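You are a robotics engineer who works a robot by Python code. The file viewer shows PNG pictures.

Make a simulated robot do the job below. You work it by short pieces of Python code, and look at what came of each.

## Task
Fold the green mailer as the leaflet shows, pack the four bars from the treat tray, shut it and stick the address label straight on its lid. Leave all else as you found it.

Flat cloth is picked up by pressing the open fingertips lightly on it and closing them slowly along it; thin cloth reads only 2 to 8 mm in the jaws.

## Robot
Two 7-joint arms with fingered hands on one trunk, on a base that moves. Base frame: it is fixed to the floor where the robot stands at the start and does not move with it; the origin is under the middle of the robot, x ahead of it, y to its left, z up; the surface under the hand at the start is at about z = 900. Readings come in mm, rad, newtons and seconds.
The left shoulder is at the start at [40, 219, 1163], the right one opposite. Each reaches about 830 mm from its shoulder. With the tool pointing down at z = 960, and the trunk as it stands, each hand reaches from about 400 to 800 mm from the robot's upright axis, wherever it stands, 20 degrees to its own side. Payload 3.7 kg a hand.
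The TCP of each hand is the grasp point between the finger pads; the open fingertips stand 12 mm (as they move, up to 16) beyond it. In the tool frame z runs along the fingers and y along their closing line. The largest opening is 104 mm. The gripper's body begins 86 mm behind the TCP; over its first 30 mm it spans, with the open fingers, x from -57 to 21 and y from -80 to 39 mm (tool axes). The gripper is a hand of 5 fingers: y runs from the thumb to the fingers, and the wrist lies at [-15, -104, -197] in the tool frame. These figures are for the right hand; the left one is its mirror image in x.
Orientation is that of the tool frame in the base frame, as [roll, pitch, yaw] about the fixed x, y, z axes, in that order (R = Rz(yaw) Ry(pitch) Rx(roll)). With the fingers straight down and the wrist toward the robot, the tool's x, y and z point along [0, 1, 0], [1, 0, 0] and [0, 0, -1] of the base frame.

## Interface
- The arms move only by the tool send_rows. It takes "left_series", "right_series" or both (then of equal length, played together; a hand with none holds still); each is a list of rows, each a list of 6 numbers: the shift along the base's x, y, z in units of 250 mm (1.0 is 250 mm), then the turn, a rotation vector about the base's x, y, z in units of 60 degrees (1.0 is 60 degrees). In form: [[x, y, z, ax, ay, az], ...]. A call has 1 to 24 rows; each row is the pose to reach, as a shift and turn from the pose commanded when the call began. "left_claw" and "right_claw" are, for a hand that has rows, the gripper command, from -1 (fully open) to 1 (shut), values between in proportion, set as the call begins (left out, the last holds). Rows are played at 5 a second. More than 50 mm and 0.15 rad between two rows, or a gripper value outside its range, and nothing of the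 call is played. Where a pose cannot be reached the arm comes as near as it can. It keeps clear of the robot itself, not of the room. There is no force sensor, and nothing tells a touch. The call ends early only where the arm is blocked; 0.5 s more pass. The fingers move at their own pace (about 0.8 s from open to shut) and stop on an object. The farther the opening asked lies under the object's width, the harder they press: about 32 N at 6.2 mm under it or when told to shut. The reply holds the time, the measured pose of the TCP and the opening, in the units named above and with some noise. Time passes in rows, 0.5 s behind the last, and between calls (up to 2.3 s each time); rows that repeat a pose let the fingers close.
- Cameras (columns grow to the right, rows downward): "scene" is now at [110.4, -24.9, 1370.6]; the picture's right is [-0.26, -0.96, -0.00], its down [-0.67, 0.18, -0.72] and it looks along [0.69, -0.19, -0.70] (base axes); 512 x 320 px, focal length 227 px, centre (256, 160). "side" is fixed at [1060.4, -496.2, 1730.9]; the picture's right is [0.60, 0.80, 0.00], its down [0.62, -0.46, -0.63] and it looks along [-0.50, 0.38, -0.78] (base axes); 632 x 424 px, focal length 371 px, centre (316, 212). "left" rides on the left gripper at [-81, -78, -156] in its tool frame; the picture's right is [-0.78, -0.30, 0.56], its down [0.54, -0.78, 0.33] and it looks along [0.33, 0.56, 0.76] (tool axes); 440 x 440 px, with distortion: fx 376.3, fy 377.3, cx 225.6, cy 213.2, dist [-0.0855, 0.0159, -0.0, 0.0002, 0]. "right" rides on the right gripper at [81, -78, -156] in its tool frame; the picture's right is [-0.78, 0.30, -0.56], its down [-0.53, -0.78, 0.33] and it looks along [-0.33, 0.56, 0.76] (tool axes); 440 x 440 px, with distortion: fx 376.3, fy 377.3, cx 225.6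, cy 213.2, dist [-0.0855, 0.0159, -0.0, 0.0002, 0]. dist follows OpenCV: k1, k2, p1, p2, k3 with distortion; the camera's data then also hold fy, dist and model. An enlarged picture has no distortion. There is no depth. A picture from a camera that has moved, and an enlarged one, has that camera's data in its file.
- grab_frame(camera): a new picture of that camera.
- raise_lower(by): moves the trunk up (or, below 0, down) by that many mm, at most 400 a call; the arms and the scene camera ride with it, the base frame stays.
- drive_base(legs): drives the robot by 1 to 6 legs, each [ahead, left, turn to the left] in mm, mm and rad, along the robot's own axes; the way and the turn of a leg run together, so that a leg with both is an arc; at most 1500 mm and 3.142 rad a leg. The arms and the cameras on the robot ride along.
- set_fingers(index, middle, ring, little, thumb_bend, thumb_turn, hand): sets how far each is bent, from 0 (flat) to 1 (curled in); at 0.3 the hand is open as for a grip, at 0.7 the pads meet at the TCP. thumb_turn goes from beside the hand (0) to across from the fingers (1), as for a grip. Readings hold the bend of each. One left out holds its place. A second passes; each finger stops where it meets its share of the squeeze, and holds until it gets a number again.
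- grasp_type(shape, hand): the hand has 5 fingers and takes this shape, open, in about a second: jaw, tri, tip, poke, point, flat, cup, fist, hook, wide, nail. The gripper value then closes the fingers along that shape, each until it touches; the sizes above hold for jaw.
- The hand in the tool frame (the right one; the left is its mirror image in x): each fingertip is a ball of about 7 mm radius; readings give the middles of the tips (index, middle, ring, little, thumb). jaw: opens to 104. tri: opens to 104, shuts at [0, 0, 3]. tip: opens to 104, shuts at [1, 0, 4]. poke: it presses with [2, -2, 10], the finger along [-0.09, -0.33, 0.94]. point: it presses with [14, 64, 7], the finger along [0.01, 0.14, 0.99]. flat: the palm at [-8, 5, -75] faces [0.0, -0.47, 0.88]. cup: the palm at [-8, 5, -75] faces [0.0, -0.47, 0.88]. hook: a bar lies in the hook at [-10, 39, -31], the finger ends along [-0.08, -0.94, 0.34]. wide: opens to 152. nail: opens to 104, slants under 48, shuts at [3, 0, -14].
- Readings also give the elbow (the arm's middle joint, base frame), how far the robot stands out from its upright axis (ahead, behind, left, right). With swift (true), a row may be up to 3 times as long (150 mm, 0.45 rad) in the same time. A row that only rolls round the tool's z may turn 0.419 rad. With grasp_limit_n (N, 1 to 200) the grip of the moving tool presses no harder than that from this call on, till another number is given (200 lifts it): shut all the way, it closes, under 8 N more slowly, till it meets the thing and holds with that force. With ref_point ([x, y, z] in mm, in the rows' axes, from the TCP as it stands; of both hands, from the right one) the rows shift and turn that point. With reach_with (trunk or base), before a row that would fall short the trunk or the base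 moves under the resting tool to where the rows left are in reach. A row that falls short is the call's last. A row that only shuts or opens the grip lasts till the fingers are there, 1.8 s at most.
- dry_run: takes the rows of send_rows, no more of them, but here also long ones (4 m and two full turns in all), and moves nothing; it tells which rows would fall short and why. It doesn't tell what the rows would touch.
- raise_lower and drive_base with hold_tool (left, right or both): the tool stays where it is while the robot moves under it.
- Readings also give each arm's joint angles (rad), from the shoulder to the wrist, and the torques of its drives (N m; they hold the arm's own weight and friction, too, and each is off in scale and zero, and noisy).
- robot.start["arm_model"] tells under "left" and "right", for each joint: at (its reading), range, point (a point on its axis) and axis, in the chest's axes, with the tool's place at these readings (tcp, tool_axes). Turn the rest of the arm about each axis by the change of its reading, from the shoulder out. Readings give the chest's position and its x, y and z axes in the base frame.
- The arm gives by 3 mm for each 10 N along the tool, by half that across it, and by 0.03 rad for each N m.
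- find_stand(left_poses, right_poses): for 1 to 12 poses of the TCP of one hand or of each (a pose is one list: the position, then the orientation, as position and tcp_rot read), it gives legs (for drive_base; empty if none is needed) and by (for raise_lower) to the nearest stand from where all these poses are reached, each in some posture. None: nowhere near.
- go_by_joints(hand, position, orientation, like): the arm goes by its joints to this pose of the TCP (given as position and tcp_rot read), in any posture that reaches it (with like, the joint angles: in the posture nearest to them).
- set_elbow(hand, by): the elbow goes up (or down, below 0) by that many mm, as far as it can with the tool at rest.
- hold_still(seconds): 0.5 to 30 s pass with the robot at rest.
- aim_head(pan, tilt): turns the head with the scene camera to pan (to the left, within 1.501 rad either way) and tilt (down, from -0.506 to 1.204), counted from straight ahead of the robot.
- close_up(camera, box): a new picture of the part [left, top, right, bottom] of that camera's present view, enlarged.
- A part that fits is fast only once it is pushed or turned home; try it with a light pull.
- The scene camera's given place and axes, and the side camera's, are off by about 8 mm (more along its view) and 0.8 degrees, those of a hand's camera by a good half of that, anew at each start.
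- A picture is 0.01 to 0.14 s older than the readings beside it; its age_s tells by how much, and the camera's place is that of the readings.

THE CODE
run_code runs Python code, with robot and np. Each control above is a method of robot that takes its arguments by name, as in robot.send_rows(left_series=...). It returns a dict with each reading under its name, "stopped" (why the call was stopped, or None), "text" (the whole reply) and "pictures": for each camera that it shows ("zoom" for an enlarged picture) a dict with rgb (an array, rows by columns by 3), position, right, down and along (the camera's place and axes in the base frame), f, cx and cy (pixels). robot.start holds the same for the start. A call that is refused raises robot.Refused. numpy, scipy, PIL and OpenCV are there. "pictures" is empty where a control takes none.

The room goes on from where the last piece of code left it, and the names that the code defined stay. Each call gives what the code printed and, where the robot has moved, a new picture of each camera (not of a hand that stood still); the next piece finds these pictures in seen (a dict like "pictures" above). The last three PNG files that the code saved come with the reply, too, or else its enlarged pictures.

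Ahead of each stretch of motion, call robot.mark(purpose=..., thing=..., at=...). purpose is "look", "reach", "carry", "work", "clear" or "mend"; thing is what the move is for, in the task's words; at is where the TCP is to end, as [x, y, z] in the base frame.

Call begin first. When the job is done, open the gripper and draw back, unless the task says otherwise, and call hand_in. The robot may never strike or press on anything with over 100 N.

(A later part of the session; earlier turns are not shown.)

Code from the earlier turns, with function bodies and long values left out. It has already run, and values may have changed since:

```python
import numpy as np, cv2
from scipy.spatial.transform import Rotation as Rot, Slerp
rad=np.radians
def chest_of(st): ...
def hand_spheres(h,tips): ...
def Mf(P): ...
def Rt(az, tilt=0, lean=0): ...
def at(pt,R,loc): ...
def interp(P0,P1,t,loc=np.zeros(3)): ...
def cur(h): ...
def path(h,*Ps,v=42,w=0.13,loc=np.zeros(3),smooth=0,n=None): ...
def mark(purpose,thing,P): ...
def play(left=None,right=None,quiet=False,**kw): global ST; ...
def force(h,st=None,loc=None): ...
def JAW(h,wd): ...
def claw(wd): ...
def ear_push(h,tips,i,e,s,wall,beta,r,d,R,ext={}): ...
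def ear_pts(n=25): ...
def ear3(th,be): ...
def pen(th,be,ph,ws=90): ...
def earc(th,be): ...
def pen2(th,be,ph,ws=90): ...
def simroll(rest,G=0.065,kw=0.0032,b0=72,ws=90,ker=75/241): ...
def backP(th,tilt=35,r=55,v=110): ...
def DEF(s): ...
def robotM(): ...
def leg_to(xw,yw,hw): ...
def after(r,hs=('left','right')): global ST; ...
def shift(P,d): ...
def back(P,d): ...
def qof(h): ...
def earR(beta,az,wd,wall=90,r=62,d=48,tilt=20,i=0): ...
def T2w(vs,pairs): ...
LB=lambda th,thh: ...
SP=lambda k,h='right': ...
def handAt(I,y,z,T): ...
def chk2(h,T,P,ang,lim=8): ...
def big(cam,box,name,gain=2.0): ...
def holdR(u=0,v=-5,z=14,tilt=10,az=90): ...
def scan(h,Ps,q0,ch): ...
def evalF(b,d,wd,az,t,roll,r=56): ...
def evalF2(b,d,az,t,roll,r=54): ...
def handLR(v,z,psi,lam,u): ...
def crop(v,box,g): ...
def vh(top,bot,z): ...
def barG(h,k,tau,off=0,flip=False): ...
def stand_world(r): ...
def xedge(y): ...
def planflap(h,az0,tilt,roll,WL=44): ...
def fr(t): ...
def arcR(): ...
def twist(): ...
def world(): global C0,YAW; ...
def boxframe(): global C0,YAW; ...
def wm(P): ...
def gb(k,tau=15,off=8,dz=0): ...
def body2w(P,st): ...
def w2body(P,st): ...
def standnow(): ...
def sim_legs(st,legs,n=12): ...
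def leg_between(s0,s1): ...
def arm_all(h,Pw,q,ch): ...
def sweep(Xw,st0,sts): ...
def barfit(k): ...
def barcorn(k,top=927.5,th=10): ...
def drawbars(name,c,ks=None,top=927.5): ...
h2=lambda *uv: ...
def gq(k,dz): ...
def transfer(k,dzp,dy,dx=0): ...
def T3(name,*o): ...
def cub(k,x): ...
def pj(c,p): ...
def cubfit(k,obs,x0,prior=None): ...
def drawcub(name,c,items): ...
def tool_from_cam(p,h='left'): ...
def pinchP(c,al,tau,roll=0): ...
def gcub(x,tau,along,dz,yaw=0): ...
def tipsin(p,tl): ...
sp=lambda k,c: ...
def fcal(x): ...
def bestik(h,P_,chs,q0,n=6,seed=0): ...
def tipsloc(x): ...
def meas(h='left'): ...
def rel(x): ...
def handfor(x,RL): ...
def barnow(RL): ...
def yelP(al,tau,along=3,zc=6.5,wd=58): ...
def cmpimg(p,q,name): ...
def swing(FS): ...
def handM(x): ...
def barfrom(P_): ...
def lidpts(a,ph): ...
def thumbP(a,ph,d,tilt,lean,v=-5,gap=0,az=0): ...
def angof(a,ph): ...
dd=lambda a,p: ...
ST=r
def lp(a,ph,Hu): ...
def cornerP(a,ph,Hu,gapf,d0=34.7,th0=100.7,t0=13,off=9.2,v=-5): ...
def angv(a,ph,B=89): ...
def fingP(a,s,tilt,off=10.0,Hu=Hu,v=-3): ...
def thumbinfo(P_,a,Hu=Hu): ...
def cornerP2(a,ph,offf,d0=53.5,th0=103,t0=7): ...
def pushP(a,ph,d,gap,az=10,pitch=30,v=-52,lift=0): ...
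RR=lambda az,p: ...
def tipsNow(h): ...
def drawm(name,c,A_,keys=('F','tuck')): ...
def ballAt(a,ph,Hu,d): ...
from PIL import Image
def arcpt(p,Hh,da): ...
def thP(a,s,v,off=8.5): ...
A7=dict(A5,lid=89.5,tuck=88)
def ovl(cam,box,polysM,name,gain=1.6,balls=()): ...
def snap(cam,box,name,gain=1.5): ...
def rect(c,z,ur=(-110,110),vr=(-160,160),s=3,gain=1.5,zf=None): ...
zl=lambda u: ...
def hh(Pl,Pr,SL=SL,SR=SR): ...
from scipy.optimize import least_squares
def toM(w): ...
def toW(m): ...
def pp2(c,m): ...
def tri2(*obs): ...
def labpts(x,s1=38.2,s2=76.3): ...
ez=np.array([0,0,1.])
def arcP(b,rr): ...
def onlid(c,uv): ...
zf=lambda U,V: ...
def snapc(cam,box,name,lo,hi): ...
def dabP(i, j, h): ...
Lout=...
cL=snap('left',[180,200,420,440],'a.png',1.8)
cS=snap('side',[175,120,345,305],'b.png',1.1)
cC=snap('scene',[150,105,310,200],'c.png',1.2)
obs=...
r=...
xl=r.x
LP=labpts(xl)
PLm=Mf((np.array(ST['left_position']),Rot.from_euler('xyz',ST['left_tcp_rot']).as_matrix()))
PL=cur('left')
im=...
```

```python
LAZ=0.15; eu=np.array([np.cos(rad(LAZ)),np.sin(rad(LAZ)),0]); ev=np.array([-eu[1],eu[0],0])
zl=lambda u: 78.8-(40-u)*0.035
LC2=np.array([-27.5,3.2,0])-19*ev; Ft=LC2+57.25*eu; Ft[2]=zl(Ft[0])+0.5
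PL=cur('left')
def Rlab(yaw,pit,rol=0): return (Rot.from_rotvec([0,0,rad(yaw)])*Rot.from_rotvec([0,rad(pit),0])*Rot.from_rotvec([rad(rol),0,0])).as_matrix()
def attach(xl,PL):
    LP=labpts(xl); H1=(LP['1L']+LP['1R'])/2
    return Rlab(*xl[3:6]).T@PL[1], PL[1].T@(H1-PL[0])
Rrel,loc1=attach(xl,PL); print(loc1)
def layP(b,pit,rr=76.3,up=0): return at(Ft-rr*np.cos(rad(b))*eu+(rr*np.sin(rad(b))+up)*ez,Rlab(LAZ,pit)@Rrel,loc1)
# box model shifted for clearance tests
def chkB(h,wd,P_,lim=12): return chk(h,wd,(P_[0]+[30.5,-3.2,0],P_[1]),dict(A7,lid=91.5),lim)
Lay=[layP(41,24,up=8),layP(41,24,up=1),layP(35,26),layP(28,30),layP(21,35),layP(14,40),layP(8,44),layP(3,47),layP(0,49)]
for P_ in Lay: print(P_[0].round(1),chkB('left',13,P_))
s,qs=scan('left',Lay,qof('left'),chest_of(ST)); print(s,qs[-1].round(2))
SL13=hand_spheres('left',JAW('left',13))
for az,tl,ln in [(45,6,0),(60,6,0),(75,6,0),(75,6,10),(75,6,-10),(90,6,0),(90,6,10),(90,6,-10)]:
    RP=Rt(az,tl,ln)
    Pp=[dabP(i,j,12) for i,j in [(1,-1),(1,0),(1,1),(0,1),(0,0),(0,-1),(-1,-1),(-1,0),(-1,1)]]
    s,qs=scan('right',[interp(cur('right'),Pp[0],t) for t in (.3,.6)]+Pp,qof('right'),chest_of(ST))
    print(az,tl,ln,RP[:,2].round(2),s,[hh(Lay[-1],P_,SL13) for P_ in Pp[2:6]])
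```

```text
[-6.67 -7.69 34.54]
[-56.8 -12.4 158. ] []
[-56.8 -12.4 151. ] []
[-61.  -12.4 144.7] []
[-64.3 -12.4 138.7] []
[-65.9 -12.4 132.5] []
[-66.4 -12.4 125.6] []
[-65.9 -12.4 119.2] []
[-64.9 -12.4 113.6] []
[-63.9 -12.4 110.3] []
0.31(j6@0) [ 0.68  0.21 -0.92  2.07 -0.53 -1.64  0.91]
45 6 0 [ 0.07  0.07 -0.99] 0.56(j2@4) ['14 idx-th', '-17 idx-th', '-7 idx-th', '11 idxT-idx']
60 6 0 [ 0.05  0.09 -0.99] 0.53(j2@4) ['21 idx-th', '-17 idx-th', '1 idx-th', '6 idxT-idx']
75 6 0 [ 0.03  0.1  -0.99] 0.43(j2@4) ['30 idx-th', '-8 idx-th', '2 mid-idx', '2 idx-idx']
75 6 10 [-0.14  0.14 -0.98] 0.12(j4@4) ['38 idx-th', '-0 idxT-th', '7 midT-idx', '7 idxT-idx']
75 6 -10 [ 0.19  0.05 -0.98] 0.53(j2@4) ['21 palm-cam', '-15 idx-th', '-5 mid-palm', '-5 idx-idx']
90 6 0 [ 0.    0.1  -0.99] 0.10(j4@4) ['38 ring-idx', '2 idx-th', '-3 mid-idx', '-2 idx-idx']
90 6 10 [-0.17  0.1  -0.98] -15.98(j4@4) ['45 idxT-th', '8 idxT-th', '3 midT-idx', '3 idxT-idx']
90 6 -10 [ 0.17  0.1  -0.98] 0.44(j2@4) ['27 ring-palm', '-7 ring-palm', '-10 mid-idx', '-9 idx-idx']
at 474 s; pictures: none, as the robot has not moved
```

```python
TR0=np.array(ST['right_fingertips']); SRn=hand_spheres('right',TR0)
THB=TR0[4].copy()
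def dabT(i,j,h,du=0):
    p=LC2+(38.2*i+du)*eu+25.4*j*ev; p[2]=zl(p[0])+h; return at(p,RP,THB)
for pit in (38,42):
  Pl=layP(0,pit); print(pit,chkB('left',13,Pl,15))
  for az,tl,ln in [(30,6,0),(45,6,0),(45,3,0),(60,6,0),(60,8,4),(70,6,0),(70,8,3)]:
    RP=Rt(az,tl,ln)
    Pp=[dabT(i,j,12) for i,j in [(1,-1),(1,0),(1,1),(0,1),(0,0),(0,-1),(-1,-1),(-1,0),(-1,1)]]
    s,qs=scan('right',[interp(cur('right'),Pp[0],t) for t in (.3,.6)]+Pp,qof('right'),chest_of(ST))
    print(az,tl,ln,(TR0@RP.T)[:,2].round(1),s,[hh(Pl,P_,SL13,SRn) for P_ in Pp[2:6]])
```

```text
38 ['F:th 12', 'lid:th 8', 'tuck:th 10']
30 6 0 [-3.6 -3.5 -0.  13.2 -3.5] 0.51(j2@4) ['26 mid-th', '-11 mid-th', '-7 idx-th', '13 idx-th']
45 6 0 [-3.6 -3.5 -0.  13.2 -3.5] 0.53(j2@4) ['31 mid-th', '-6 mid-th', '-1 idx-th', '20 idx-th']
45 3 0 [-4.  -3.9 -0.6 12.6 -3. ] 0.49(j2@4) ['32 mid-th', '-4 mid-th', '-0 idx-th', '20 idx-th']
60 6 0 [-3.6 -3.5 -0.  13.2 -3.5] 0.49(j2@4) ['35 idxT-th', '-1 idx-th', '6 idx-th', '17 idxT-idx']
60 8 4 [-2.8 -3.9 -1.6 10.6 -3.8] 0.50(j2@4) ['37 idxT-th', '0 idx-th', '8 idxT-th', '18 idxT-idx']
70 6 0 [-3.6 -3.5 -0.  13.2 -3.5] 0.44(j2@4) ['39 idxT-th', '3 idx-th', '10 idxT-th', '13 idxT-idx']
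70 8 3 [-2.9 -3.7 -1.1 11.3 -3.8] 0.43(j2@4) ['40 idxT-th', '4 idx-th', '11 idxT-th', '14 idxT-idx']
42 ['lid:thT 10', 'tuck:th 14']
30 6 0 [-3.6 -3.5 -0.  13.2 -3.5] 0.51(j2@4) ['23 mid-th', '-14 mid-th', '-10 idx-th', '11 idx-th']
45 6 0 [-3.6 -3.5 -0.  13.2 -3.5] 0.53(j2@4) ['27 mid-th', '-9 mid-th', '-3 idx-th', '18 idx-th']
45 3 0 [-4.  -3.9 -0.6 12.6 -3. ] 0.49(j2@4) ['29 mid-th', '-8 mid-th', '-3 idx-th', '17 idx-th']
60 6 0 [-3.6 -3.5 -0.  13.2 -3.5] 0.49(j2@4) ['32 idx-th', '-4 idx-th', '4 idx-th', '15 idxT-idx']
60 8 4 [-2.8 -3.9 -1.6 10.6 -3.8] 0.50(j2@4) ['34 idx-th', '-3 idx-th', '7 idxT-th', '16 idxT-idx']
70 6 0 [-3.6 -3.5 -0.  13.2 -3.5] 0.44(j2@4) ['36 idx-th', '-1 idx-th', '8 idxT-th', '11 idxT-idx']
70 8 3 [-2.9 -3.7 -1.1 11.3 -3.8] 0.43(j2@4) ['38 idxT-th', '0 idx-th', '9 idxT-th', '11 idxT-idx']
at 474 s; pictures: none, as the robot has not moved
```

```python
RP=Rt(65,8,3)
PL=cur('left'); PR=cur('right')
Ph=layP(41,24,up=9)
LsD=path('left',shift(PL,[12,-10,16]),interp(shift(PL,[0,0,16]),shift(Ph,[0,0,10]),0.6),Ph,v=32,smooth=0); n=len(LsD)
Pw=(dabT(1,-1,40)[0]+[2,-52,0],RP)
RsD=[shift(PR,[0,0,16]),(PR[0]+[0,-18,32],interp(PR,Pw,0.25)[1])]; RsD+= [interp(RsD[1],Pw,t) for t in (0.4,0.75,1.0)]; RsD+=[Pw]*(n-len(RsD))
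print(n,len(RsD),scan('left',LsD,qof('left'),chest_of(ST))[0],scan('right',RsD,qof('right'),chest_of(ST))[0])
locF=PL[1].T@((LP['FL']+LP['FR'])/2-PL[0])
for a,b in zip(LsD,RsD): print(a[0].round(0),(a[0]+a[1]@locF).round(0),b[0].round(0),hh(a,b,SL13,SRn))
```

```text
6 6 0.06(j4@0) 0.57(j2@0)
[-110.  126.  170.] [-23. 116.  99.] [ 35. -18. 102.] 126 idx-cam
[-100.   97.  170.] [-13.  89.  99.] [ 35. -36. 118.] 132 idx-cam
[-90.  69. 170.] [-4. 62. 99.] [ 27. -56. 119.] 130 idxT-palm
[-80.  42. 168.] [ 6. 36. 97.] [ 20. -73. 121.] 111 idxT-idx
[-68.  15. 164.] [18. 10. 93.] [ 15. -85. 122.] 89 idxT-idx
[-57. -12. 159.] [ 30. -16.  88.] [ 15. -85. 122.] 62 idxT-idx
at 474 s; pictures: none, as the robot has not moved
```

```python
mark('mend','address label',Ph)
play(left=LsD,right=RsD)
cL=snap('left',[180,200,420,440],'a.png',1.8)
cS=snap('side',[175,180,331,285],'b.png',1.0)
cR=snap('right',[0,20,300,320],'c.png',1.0)
```

```text
left tcp [-57.6 -12.3 158. ] dev [-0.8  0.1 -1. ] rot [ 0.   0.1 -0.2] w 13.1 q [ 1.04  0.42 -1.46  2.06 -0.73 -1.75  1.42] elb [-278.  269.  118.]
   tips [[-47.7, -17.2, 168.3], [-49.5, 0.3, 169.2], [-54.3, 15.6, 168.8], [-67.8, 29.3, 176.0], [-61.3, -13.1, 143.3]] bend [0.65, 0.65, 0.66, 0.66, 0.65, 1.0]
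right tcp [ 14.3 -83.1 122. ] dev [-0.5  2.2  0.4] rot [-0.1  0.1 -0.1] w 1.8 q [ 1.56  0.32 -1.39  1.02  1.92 -1.06 -0.58] elb [-268. -366.  266.]
   tips [[12.6, -72.0, 119.1], [28.0, -79.1, 118.3], [43.2, -85.2, 120.8], [57.7, -91.7, 133.3], [9.8, -90.9, 117.8]] bend [0.69, 0.69, 0.68, 0.69, 0.7, 1.0]
at 476 s; pictures: scene, right, left, side, a.png, b.png, c.png
```

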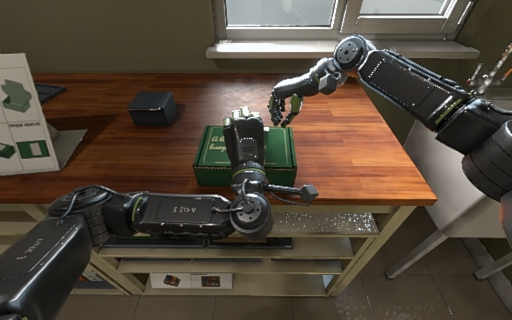

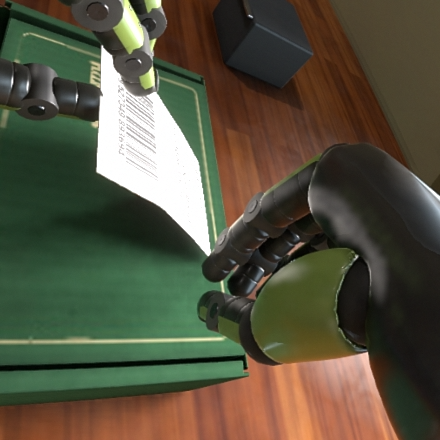

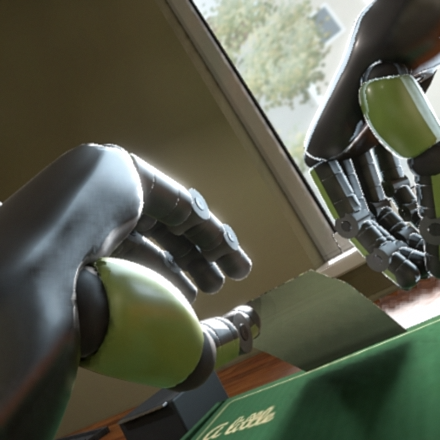

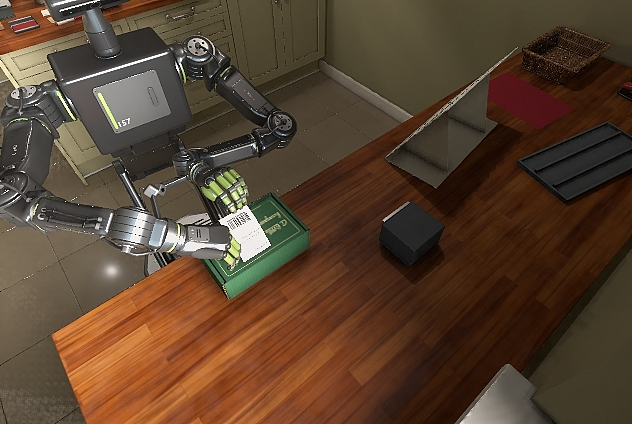

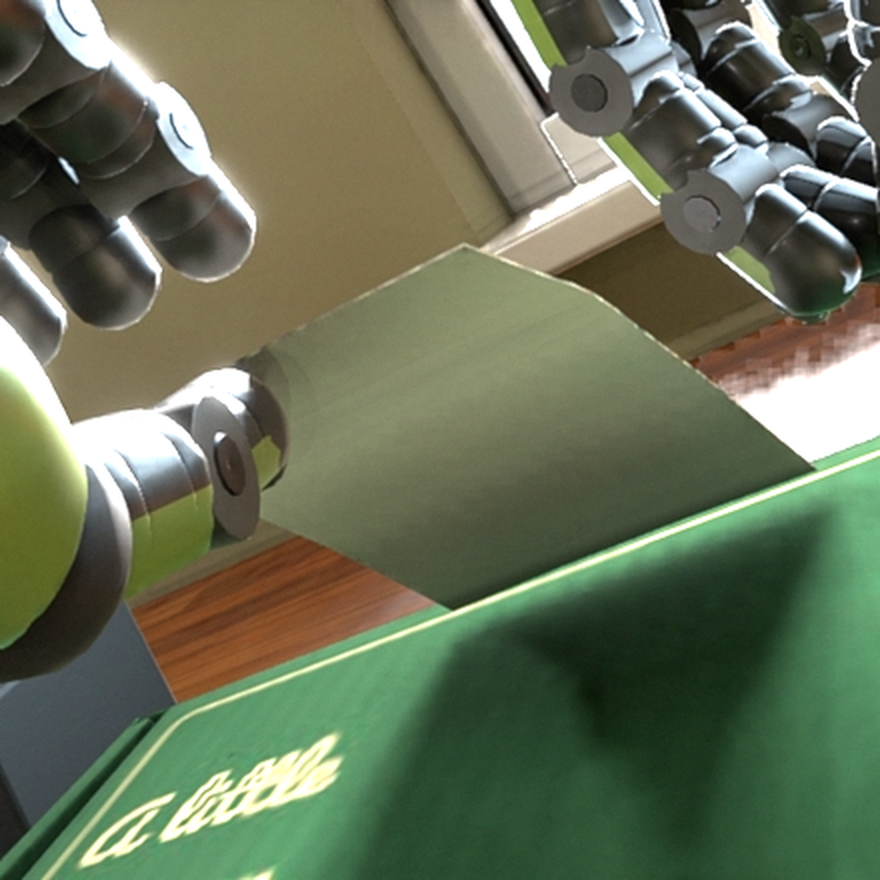

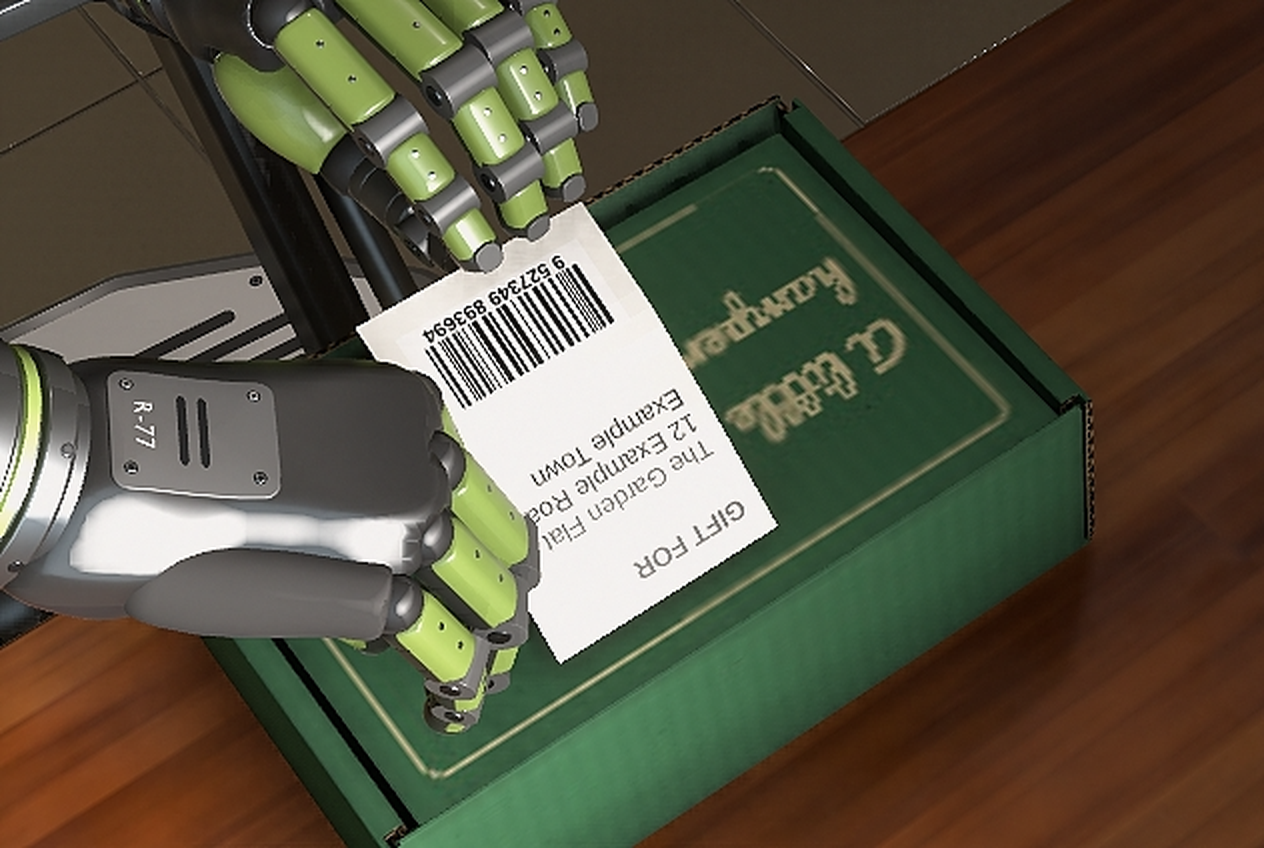

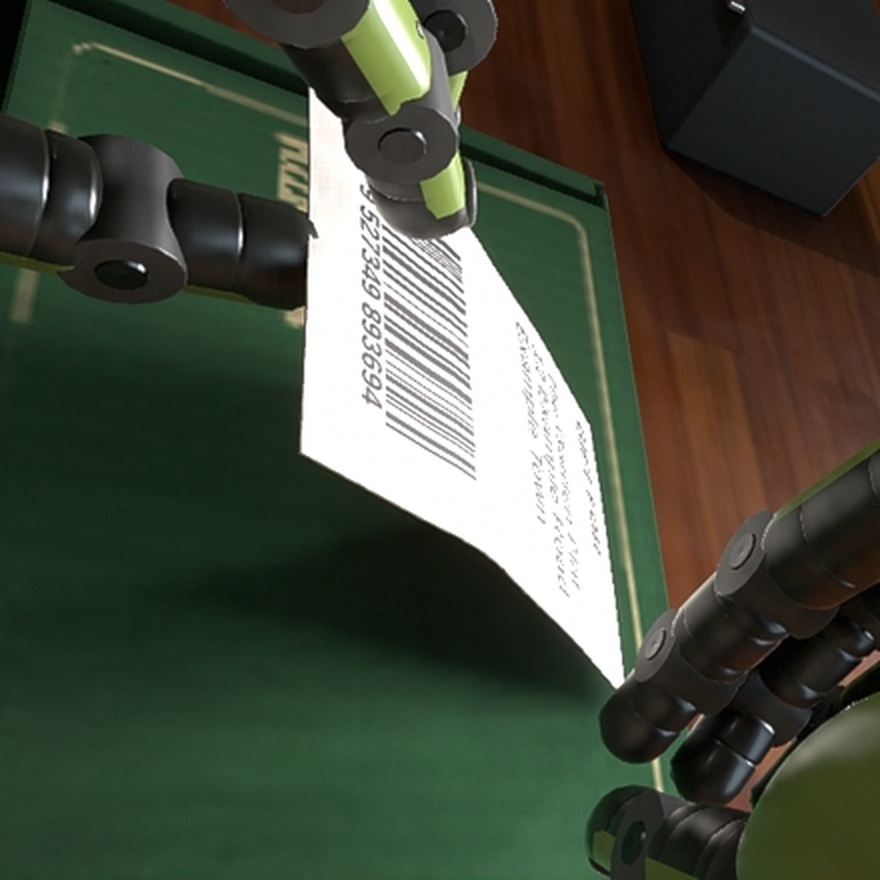

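```python
obs=[(cS,'NR',(356,327)),(cS,'NL',(583,202)),(cS,'FR',(560,663)),(cS,'FL',(778,525)),(cL,'NR',(464,243)),(cL,'1R',(590,288)),(cL,'FR',(818,470)),(cL,'FL',(455,610))]
r=least_squares(lambda x:np.concatenate([pp2(c,labpts(x)[k])-np.array(uv) for c,k,uv in obs]),[-62,-15,150,1,20,0,15,2.]); print(r.x.round(1),r.fun.round(0))
xl2=r.x; LP2=labpts(xl2)
for k,v_ in LP2.items(): print(k,v_.round(1))
print(Ft); print(attach(xl2,cur('left'))[1],loc1)
for nm,o in [('FR',((cS,(560,663)),(cL,(818,470)))),('FL',((cS,(778,525)),(cL,(455,610))))]: print(nm,tri2(*o))
f1=onlid(cS,(470,760)); f2=onlid(cS,(985,430)); print(f1.round(1),f2.round(1),'yaw',np.degrees(np.arctan2(f1[0]-f2[0],f2[1]-f1[1])))
```

```text
[-59.1 -15.3 149.9   0.   25.1   0.4  14.3   7.3] [-1.  2. -0. -0. -3.  2. -2.  3. -1. -0. -0.  0. -3.  1. -1. -0.]
NL [-59.   22.8 150.2]
NR [-59.2 -53.5 149.7]
1L [-24.4  22.8 134. ]
1R [-24.7 -53.5 133.5]
2L [  5.   22.9 109.8]
2R [  4.8 -53.4 109.3]
FL [31.2 23.  82. ]
FR [ 31.  -53.3  81.5]
[ 29.8  -15.65  78.94]
[ -6.55 -10.23  39.28] [-6.67 -7.69 34.54]
FR (array([ 31.1, -53.4,  81.5]), array([-2.7,  2.9, -2.2,  0.7]))
FL (array([31.2, 23.2, 82.1]), array([-1.4,  2.7, -2. ,  0.2]))
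[ 40.7 -88.7] [39.2 94.8] yaw 0.4582103465092723
at 476 s; pictures: none, as the robot has not moved
```

```python
LAZ=0.3; eu=np.array([np.cos(rad(LAZ)),np.sin(rad(LAZ)),0]); ev=np.array([-eu[1],eu[0],0])
PL=cur('left'); Rrel=Rlab(0,25,0.3).T@PL[1]; loc1=PL[1].T@(np.array([-23.7,-15.3,135.2])-PL[0])
Ft=np.array([30.5,-15.4,zl(30)+0.5])
Lay=[layP(43,25,75.9,up=1),layP(36,26,76.2),layP(28,28.5,76.4),layP(20,31.5,76.4),layP(12,35,76.3),layP(5,38,76.2),layP(-0.3,40,76.0)]
for P_ in Lay: print(P_[0].round(1),chkB('left',13,P_),hh(P_,cur('right'),SL13,SRn))
print(scan('left',Lay,qof('left'),chest_of(ST))[0])
mark('mend','address label',Lay[-1])
play(left=Lay)
cL=snap('left',[180,200,420,440],'a.png',1.8)
cS=snap('side',[175,180,331,285],'b.png',1.0)
cR=snap('right',[0,60,300,360],'c.png',1.0)
```

```text
[-58.2 -12.9 155.5] [] 63 idxT-idx
[-63.9 -13.  148.1] [] 68 idxT-idx
[-68.6 -13.  140.6] [] 72 idxT-idx
[-71.5 -13.  132.5] [] 74 idxT-idx
[-72.6 -13.  124. ] [] 76 idxT-idx
[-72.4 -13.  116.2] [] 76 idxT-idx
[-71.4 -13.  110.1] [] 76 idxT-idx
0.30(j6@0)
left tcp [-71.4 -13.7 107.9] dev [-0.  -0.7 -2.2] rot [0.1 0.2 0.2] w 13.1 q [ 0.95  0.38 -1.35  2.1  -0.54 -1.79  1.32] elb [-290.  258.   91.]
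   tips [[-59.0, -18.4, 115.3], [-60.9, -0.9, 116.5], [-65.8, 14.3, 117.4], [-77.1, 27.9, 127.8], [-78.4, -13.4, 94.6]] bend [0.65, 0.65, 0.66, 0.66, 0.64, 1.0]
at 478 s; pictures: scene, left, side, a.png, b.png, c.png
```

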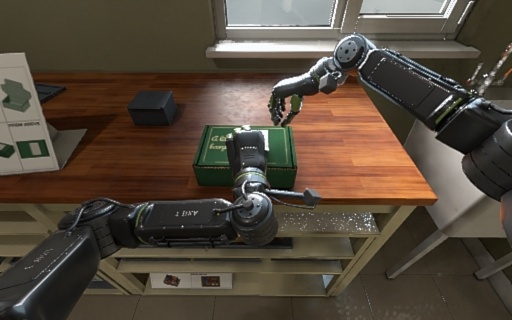

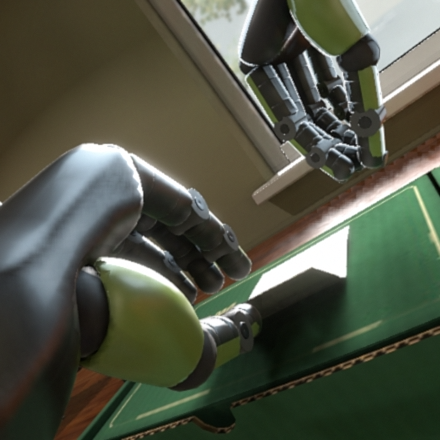

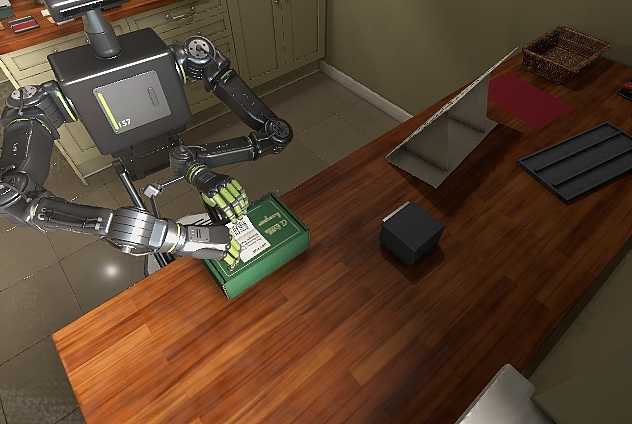

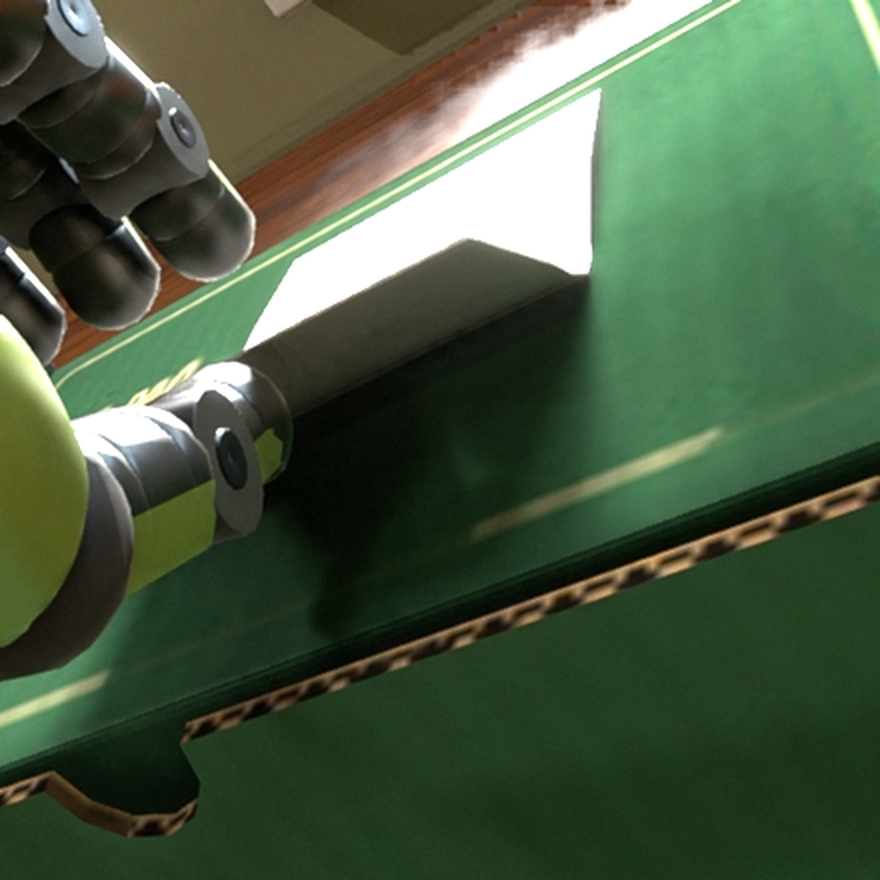

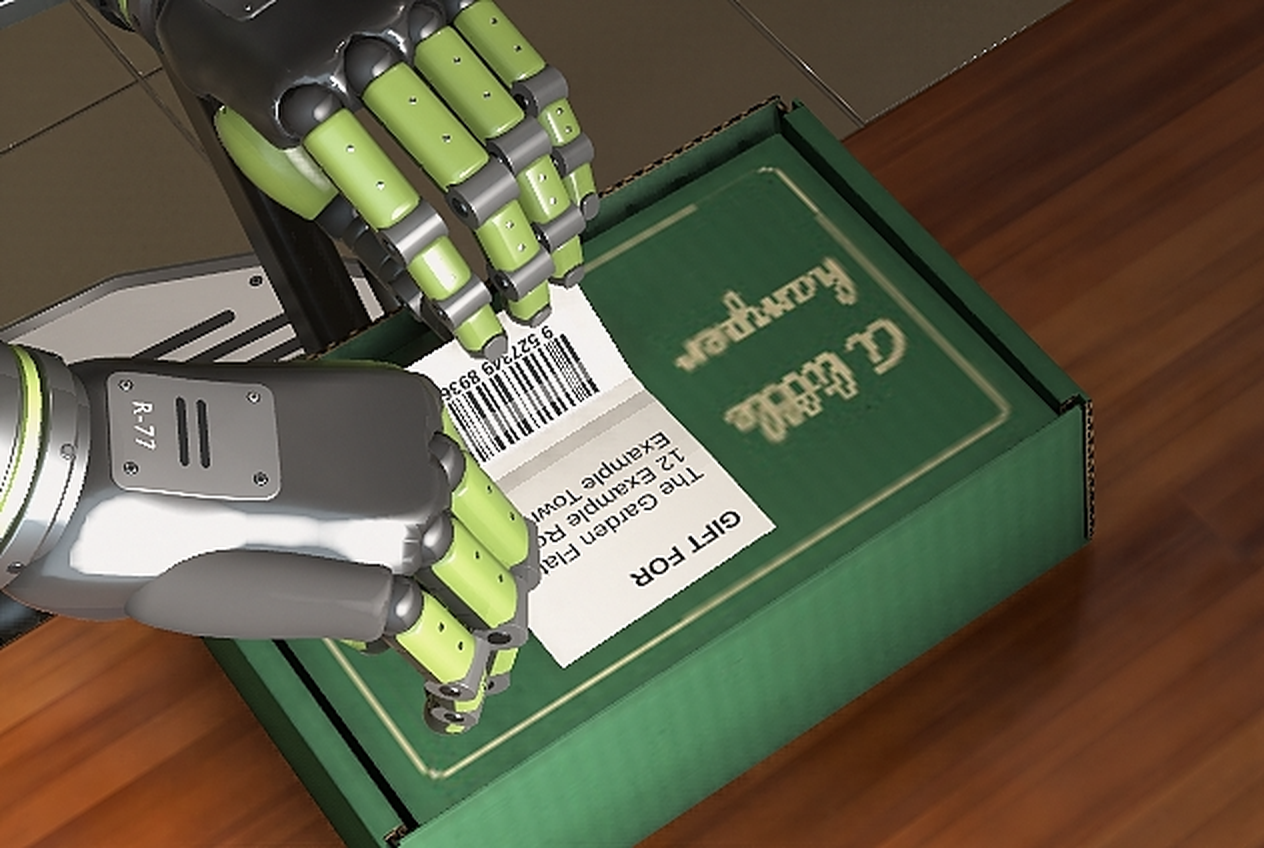

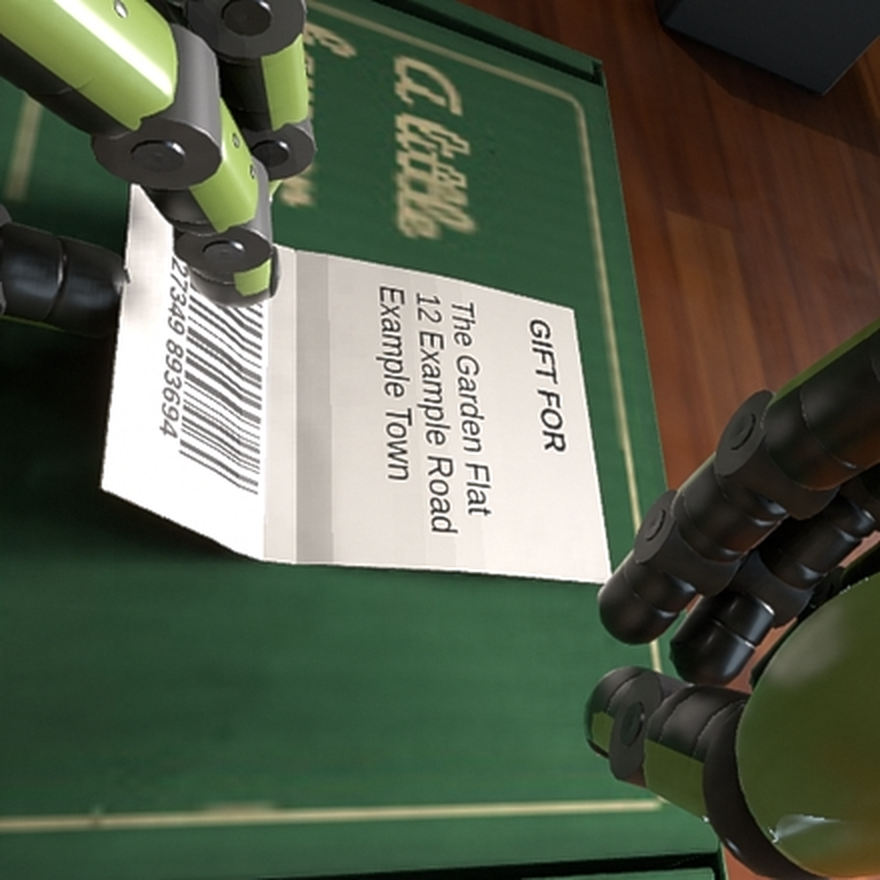

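```python
a=onlid(cS,(565,668)); b=onlid(cS,(777,528)); print(a.round(1),b.round(1),'yaw',np.degrees(np.arctan2(a[0]-b[0],b[1]-a[1])),np.linalg.norm(a-b))
a2=onlid(cR,(610,583)); b2=onlid(cR,(574,308)); print(a2.round(1),b2.round(1),'yaw',np.degrees(np.arctan2(a2[0]-b2[0],b2[1]-a2[1])))
f1=onlid(cR,(653,640)); f2=onlid(cR,(581,110)); print(f1.round(1),f2.round(1),'yaw',np.degrees(np.arctan2(f1[0]-f2[0],f2[1]-f1[1])))
print('1R',tri2((cL,(590,274)),(cR,(265,560))), 'FR',tri2((cL,(601,89)),(cR,(610,583))))
LC2=np.r_[(a+b)/2,0]-57.25*eu; print(LC2)
# thumb-ball height over the lid: first press touched at about +12.5 (read), 10 N at +4.5 (asked)
def press(i,j,du=0,deep=4.5): return [dabT(i,j,19,du),dabT(i,j,9,du),dabT(i,j,deep,du),dabT(i,j,deep,du),dabT(i,j,deep,du)]
seq=[]
for (i,j,du) in [(1,-1,-3),(1,0,-3),(1,1,-3),(0,0,3)]:
    seq+=press(i,j,du)+([dabT(i,j,17,du)] if (i,j)!=(0,0) else [])
print(len(seq),scan('right',seq,qof('right'),chest_of(ST))[0])
for P_ in seq[::3]: print(P_[0].round(1),hh(cur('left'),P_,SL13,SRn),(P_[0]+TR0@RP.T)[[0,1,2,4],:2].round(0).tolist())
```

```text
[ 31.3 -51.4] [29.1 24.3] yaw 1.6495246227154792 75.77911063758613
[ 33.2 -53.5] [32.9 24.7] yaw 0.28040117858253855
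[ 42.8 -66.8] [ 44.1 102.2] yaw -0.4651929789575995
1R (array([-43.4, -54.3,  76.8]), array([ 4.4, -0.9, -0.2, -6. ])) FR (array([ 33.4, -52.8,  78.4]), array([ 2.1, -0.5, -0.1, -2.7]))
[-27.05 -13.87   0.  ]
23 0.48(j2@17)
[ 10.3 -31.3 100.5] 53 idxT-idx [[9.0, -20.0], [24.0, -27.0], [39.0, -33.0], [8.0, -39.0]]
[ 10.3 -31.3  86. ] 52 idxT-th [[9.0, -20.0], [24.0, -27.0], [39.0, -33.0], [8.0, -39.0]]
[ 10.2  -5.9 100.5] 42 idx-th [[8.0, 5.0], [24.0, -2.0], [39.0, -8.0], [8.0, -14.0]]
[10.2 -5.9 86. ] 39 idxT-th [[8.0, 5.0], [24.0, -2.0], [39.0, -8.0], [8.0, -14.0]]
[ 10.1  19.5 100.5] 38 idx-th [[8.0, 31.0], [24.0, 24.0], [39.0, 18.0], [8.0, 12.0]]
[10.1 19.5 86. ] 32 idx-cam [[8.0, 31.0], [24.0, 24.0], [39.0, 18.0], [8.0, 12.0]]
[-22.   -6.   99.4] 12 idxT-th [[-24.0, 5.0], [-8.0, -2.0], [7.0, -8.0], [-24.0, -14.0]]
[-22.   -6.   84.9] 12 idx-th [[-24.0, 5.0], [-8.0, -2.0], [7.0, -8.0], [-24.0, -14.0]]
at 478 s; pictures: none, as the robot has not moved
```

```python
def dab(i,j,du=0,deep=4.5,lift=True): return [dabT(i,j,21,du),dabT(i,j,9,du),dabT(i,j,deep,du),dabT(i,j,deep,du)]+([dabT(i,j,20,du)] if lift else [])
PR=cur('right')
seq=[interp(PR,dabT(1,-1,30,-3),0.6)]+dab(1,-1,-3)+dab(1,0,-3)+dab(1,1,-3)+[dabT(0.5,0.3,30)]
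mark('work','address label',seq[-1])
play(right=seq)
cL=snap('left',[180,200,420,440],'a.png',1.4)
cR=snap('right',[40,130,340,430],'c.png',1.0)
cC=snap('scene',[215,115,295,165],'b.png',0.9)
```

```text
right tcp [ -5.4   2.3 110.8] dev [ 0.6  0.6 -0.1] rot [-0.2  0.2 -0.3] w 2.9 q [ 1.56  0.18 -1.45  1.06  1.83 -0.95 -0.4 ] elb [-257. -322.  264.]
   tips [[-7.1, 13.4, 107.9], [8.3, 6.2, 107.0], [23.5, 0.1, 109.6], [37.9, -6.5, 122.0], [-9.9, -5.6, 106.6]] bend [0.69, 0.69, 0.68, 0.69, 0.69, 1.0]
at 482 s; pictures: scene, right, side, a.png, c.png, b.png
```

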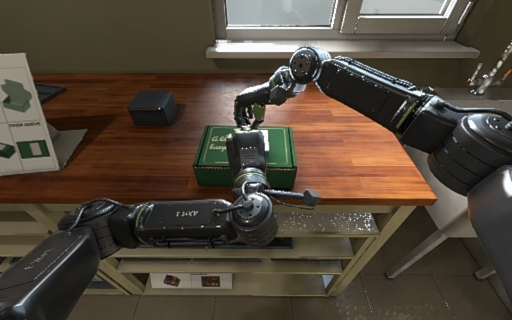

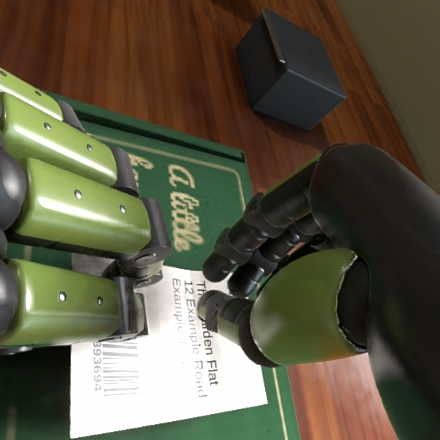

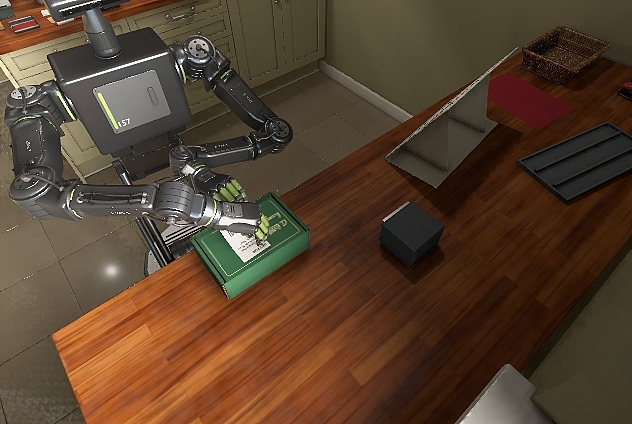

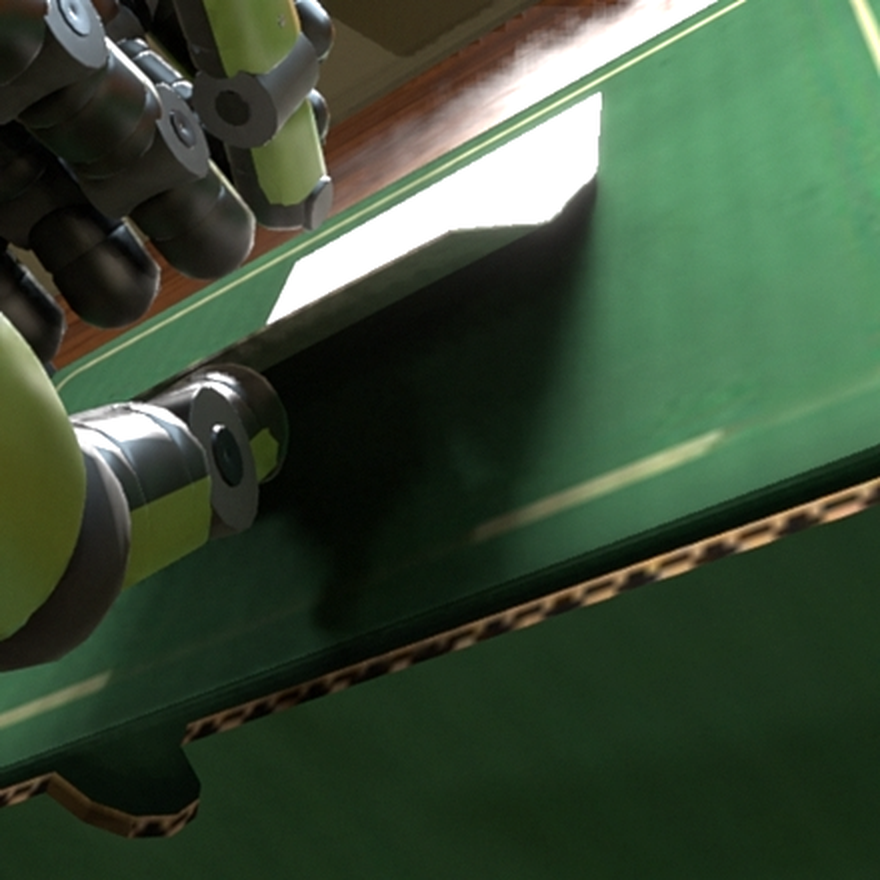

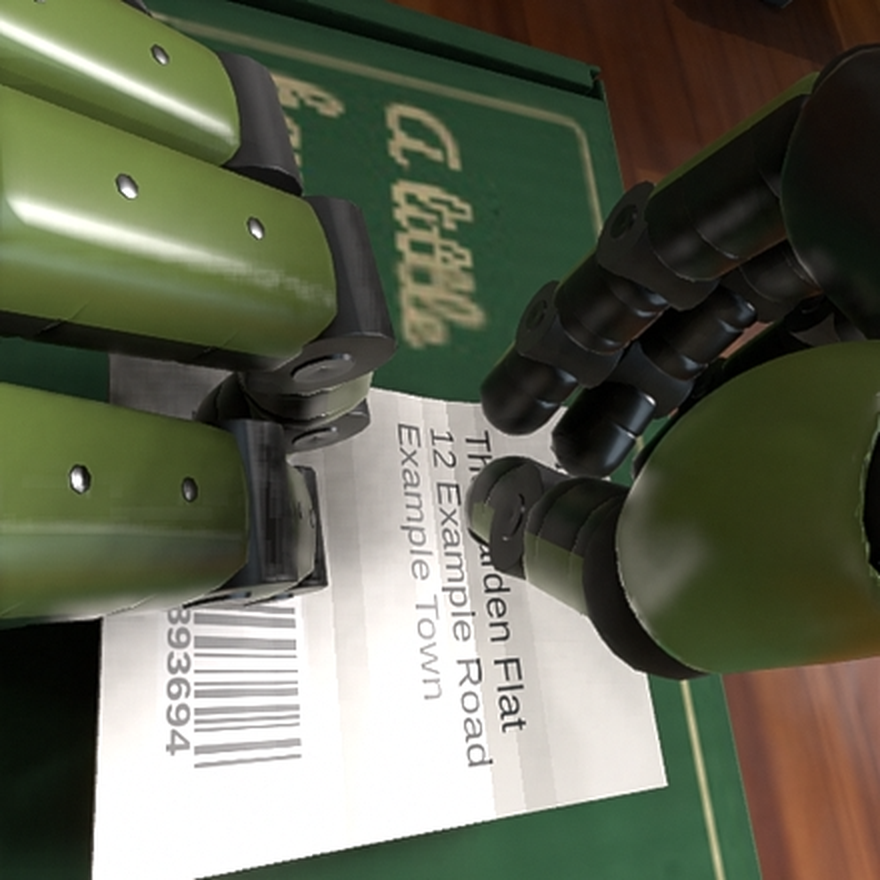

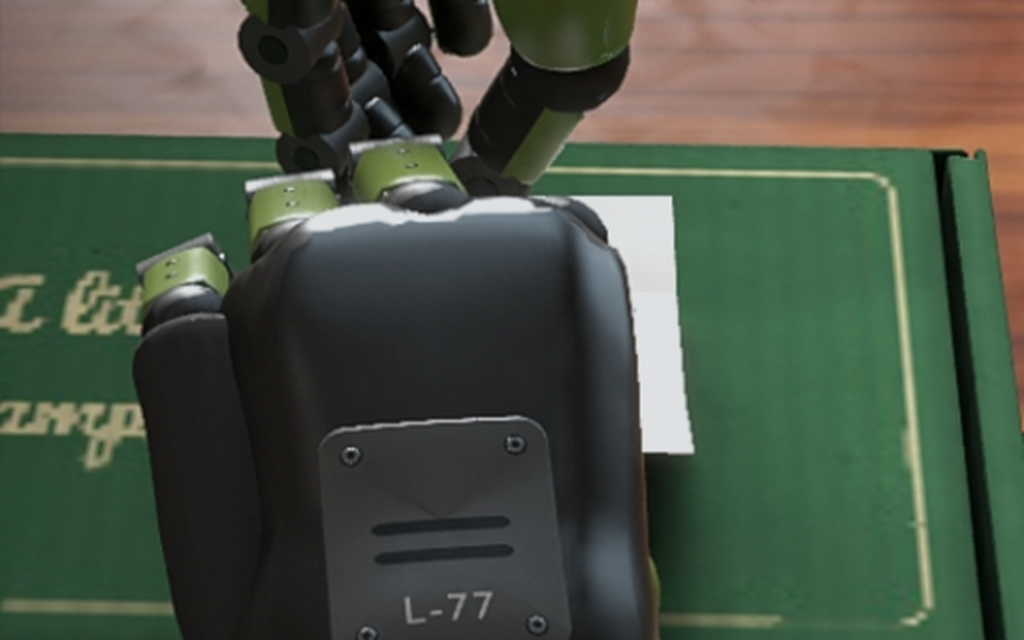

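```python
seq=dab(0,0,3,lift=False)[:3]
mark('work','address label',seq[-1])
play(right=seq)
PL=cur('left')
mark('clear','address label',shift(PL,[-16,0,-1]))
play(left=[shift(PL,[-4,0,-1]),shift(PL,[-9,0,-1.5]),shift(PL,[-16,0,-1])])
cL=snap('left',[180,200,420,440],'a.png',1.4)
cR=snap('right',[20,140,320,440],'c.png',1.0)
cC=snap('scene',[215,115,295,165],'b.png',0.9)
force('right')
```

```text
right tcp [-22.5  -7.6  92.6] dev [-0.5 -1.6  7.7] rot [ 0.   0.1 -0.2] w 3.7 q [ 1.52  0.25 -1.48  1.18  1.8  -0.89 -0.36] elb [-262. -345.  257.]
   tips [[-24.3, 3.5, 89.7], [-8.9, -3.7, 88.9], [6.3, -9.8, 91.5], [20.7, -16.4, 103.9], [-26.7, -14.3, 88.3]] bend [0.69, 0.69, 0.68, 0.69, 0.69, 1.0]
left tcp [-88.1 -13.8 109.6] dev [-0.8 -0.8  0.5] rot [0.1 0.  0.2] w 11.6 q [ 0.92  0.38 -1.37  2.13 -0.58 -1.82  1.31] elb [-292.  256.   90.]
   tips [[-75.7, -18.5, 117.0], [-77.6, -1.0, 118.2], [-82.5, 14.2, 119.1], [-93.9, 27.8, 129.5], [-95.1, -13.5, 96.2]] bend [0.65, 0.65, 0.66, 0.66, 0.65, 1.0]
right pushes with [  3.3   2.7 -12.2] dtau [-6.57 -0.37 -3.69 -0.41 -0.96 -0.74 -0.14]
at 484 s; pictures: scene, right, left, side, a.png, c.png, b.png
```

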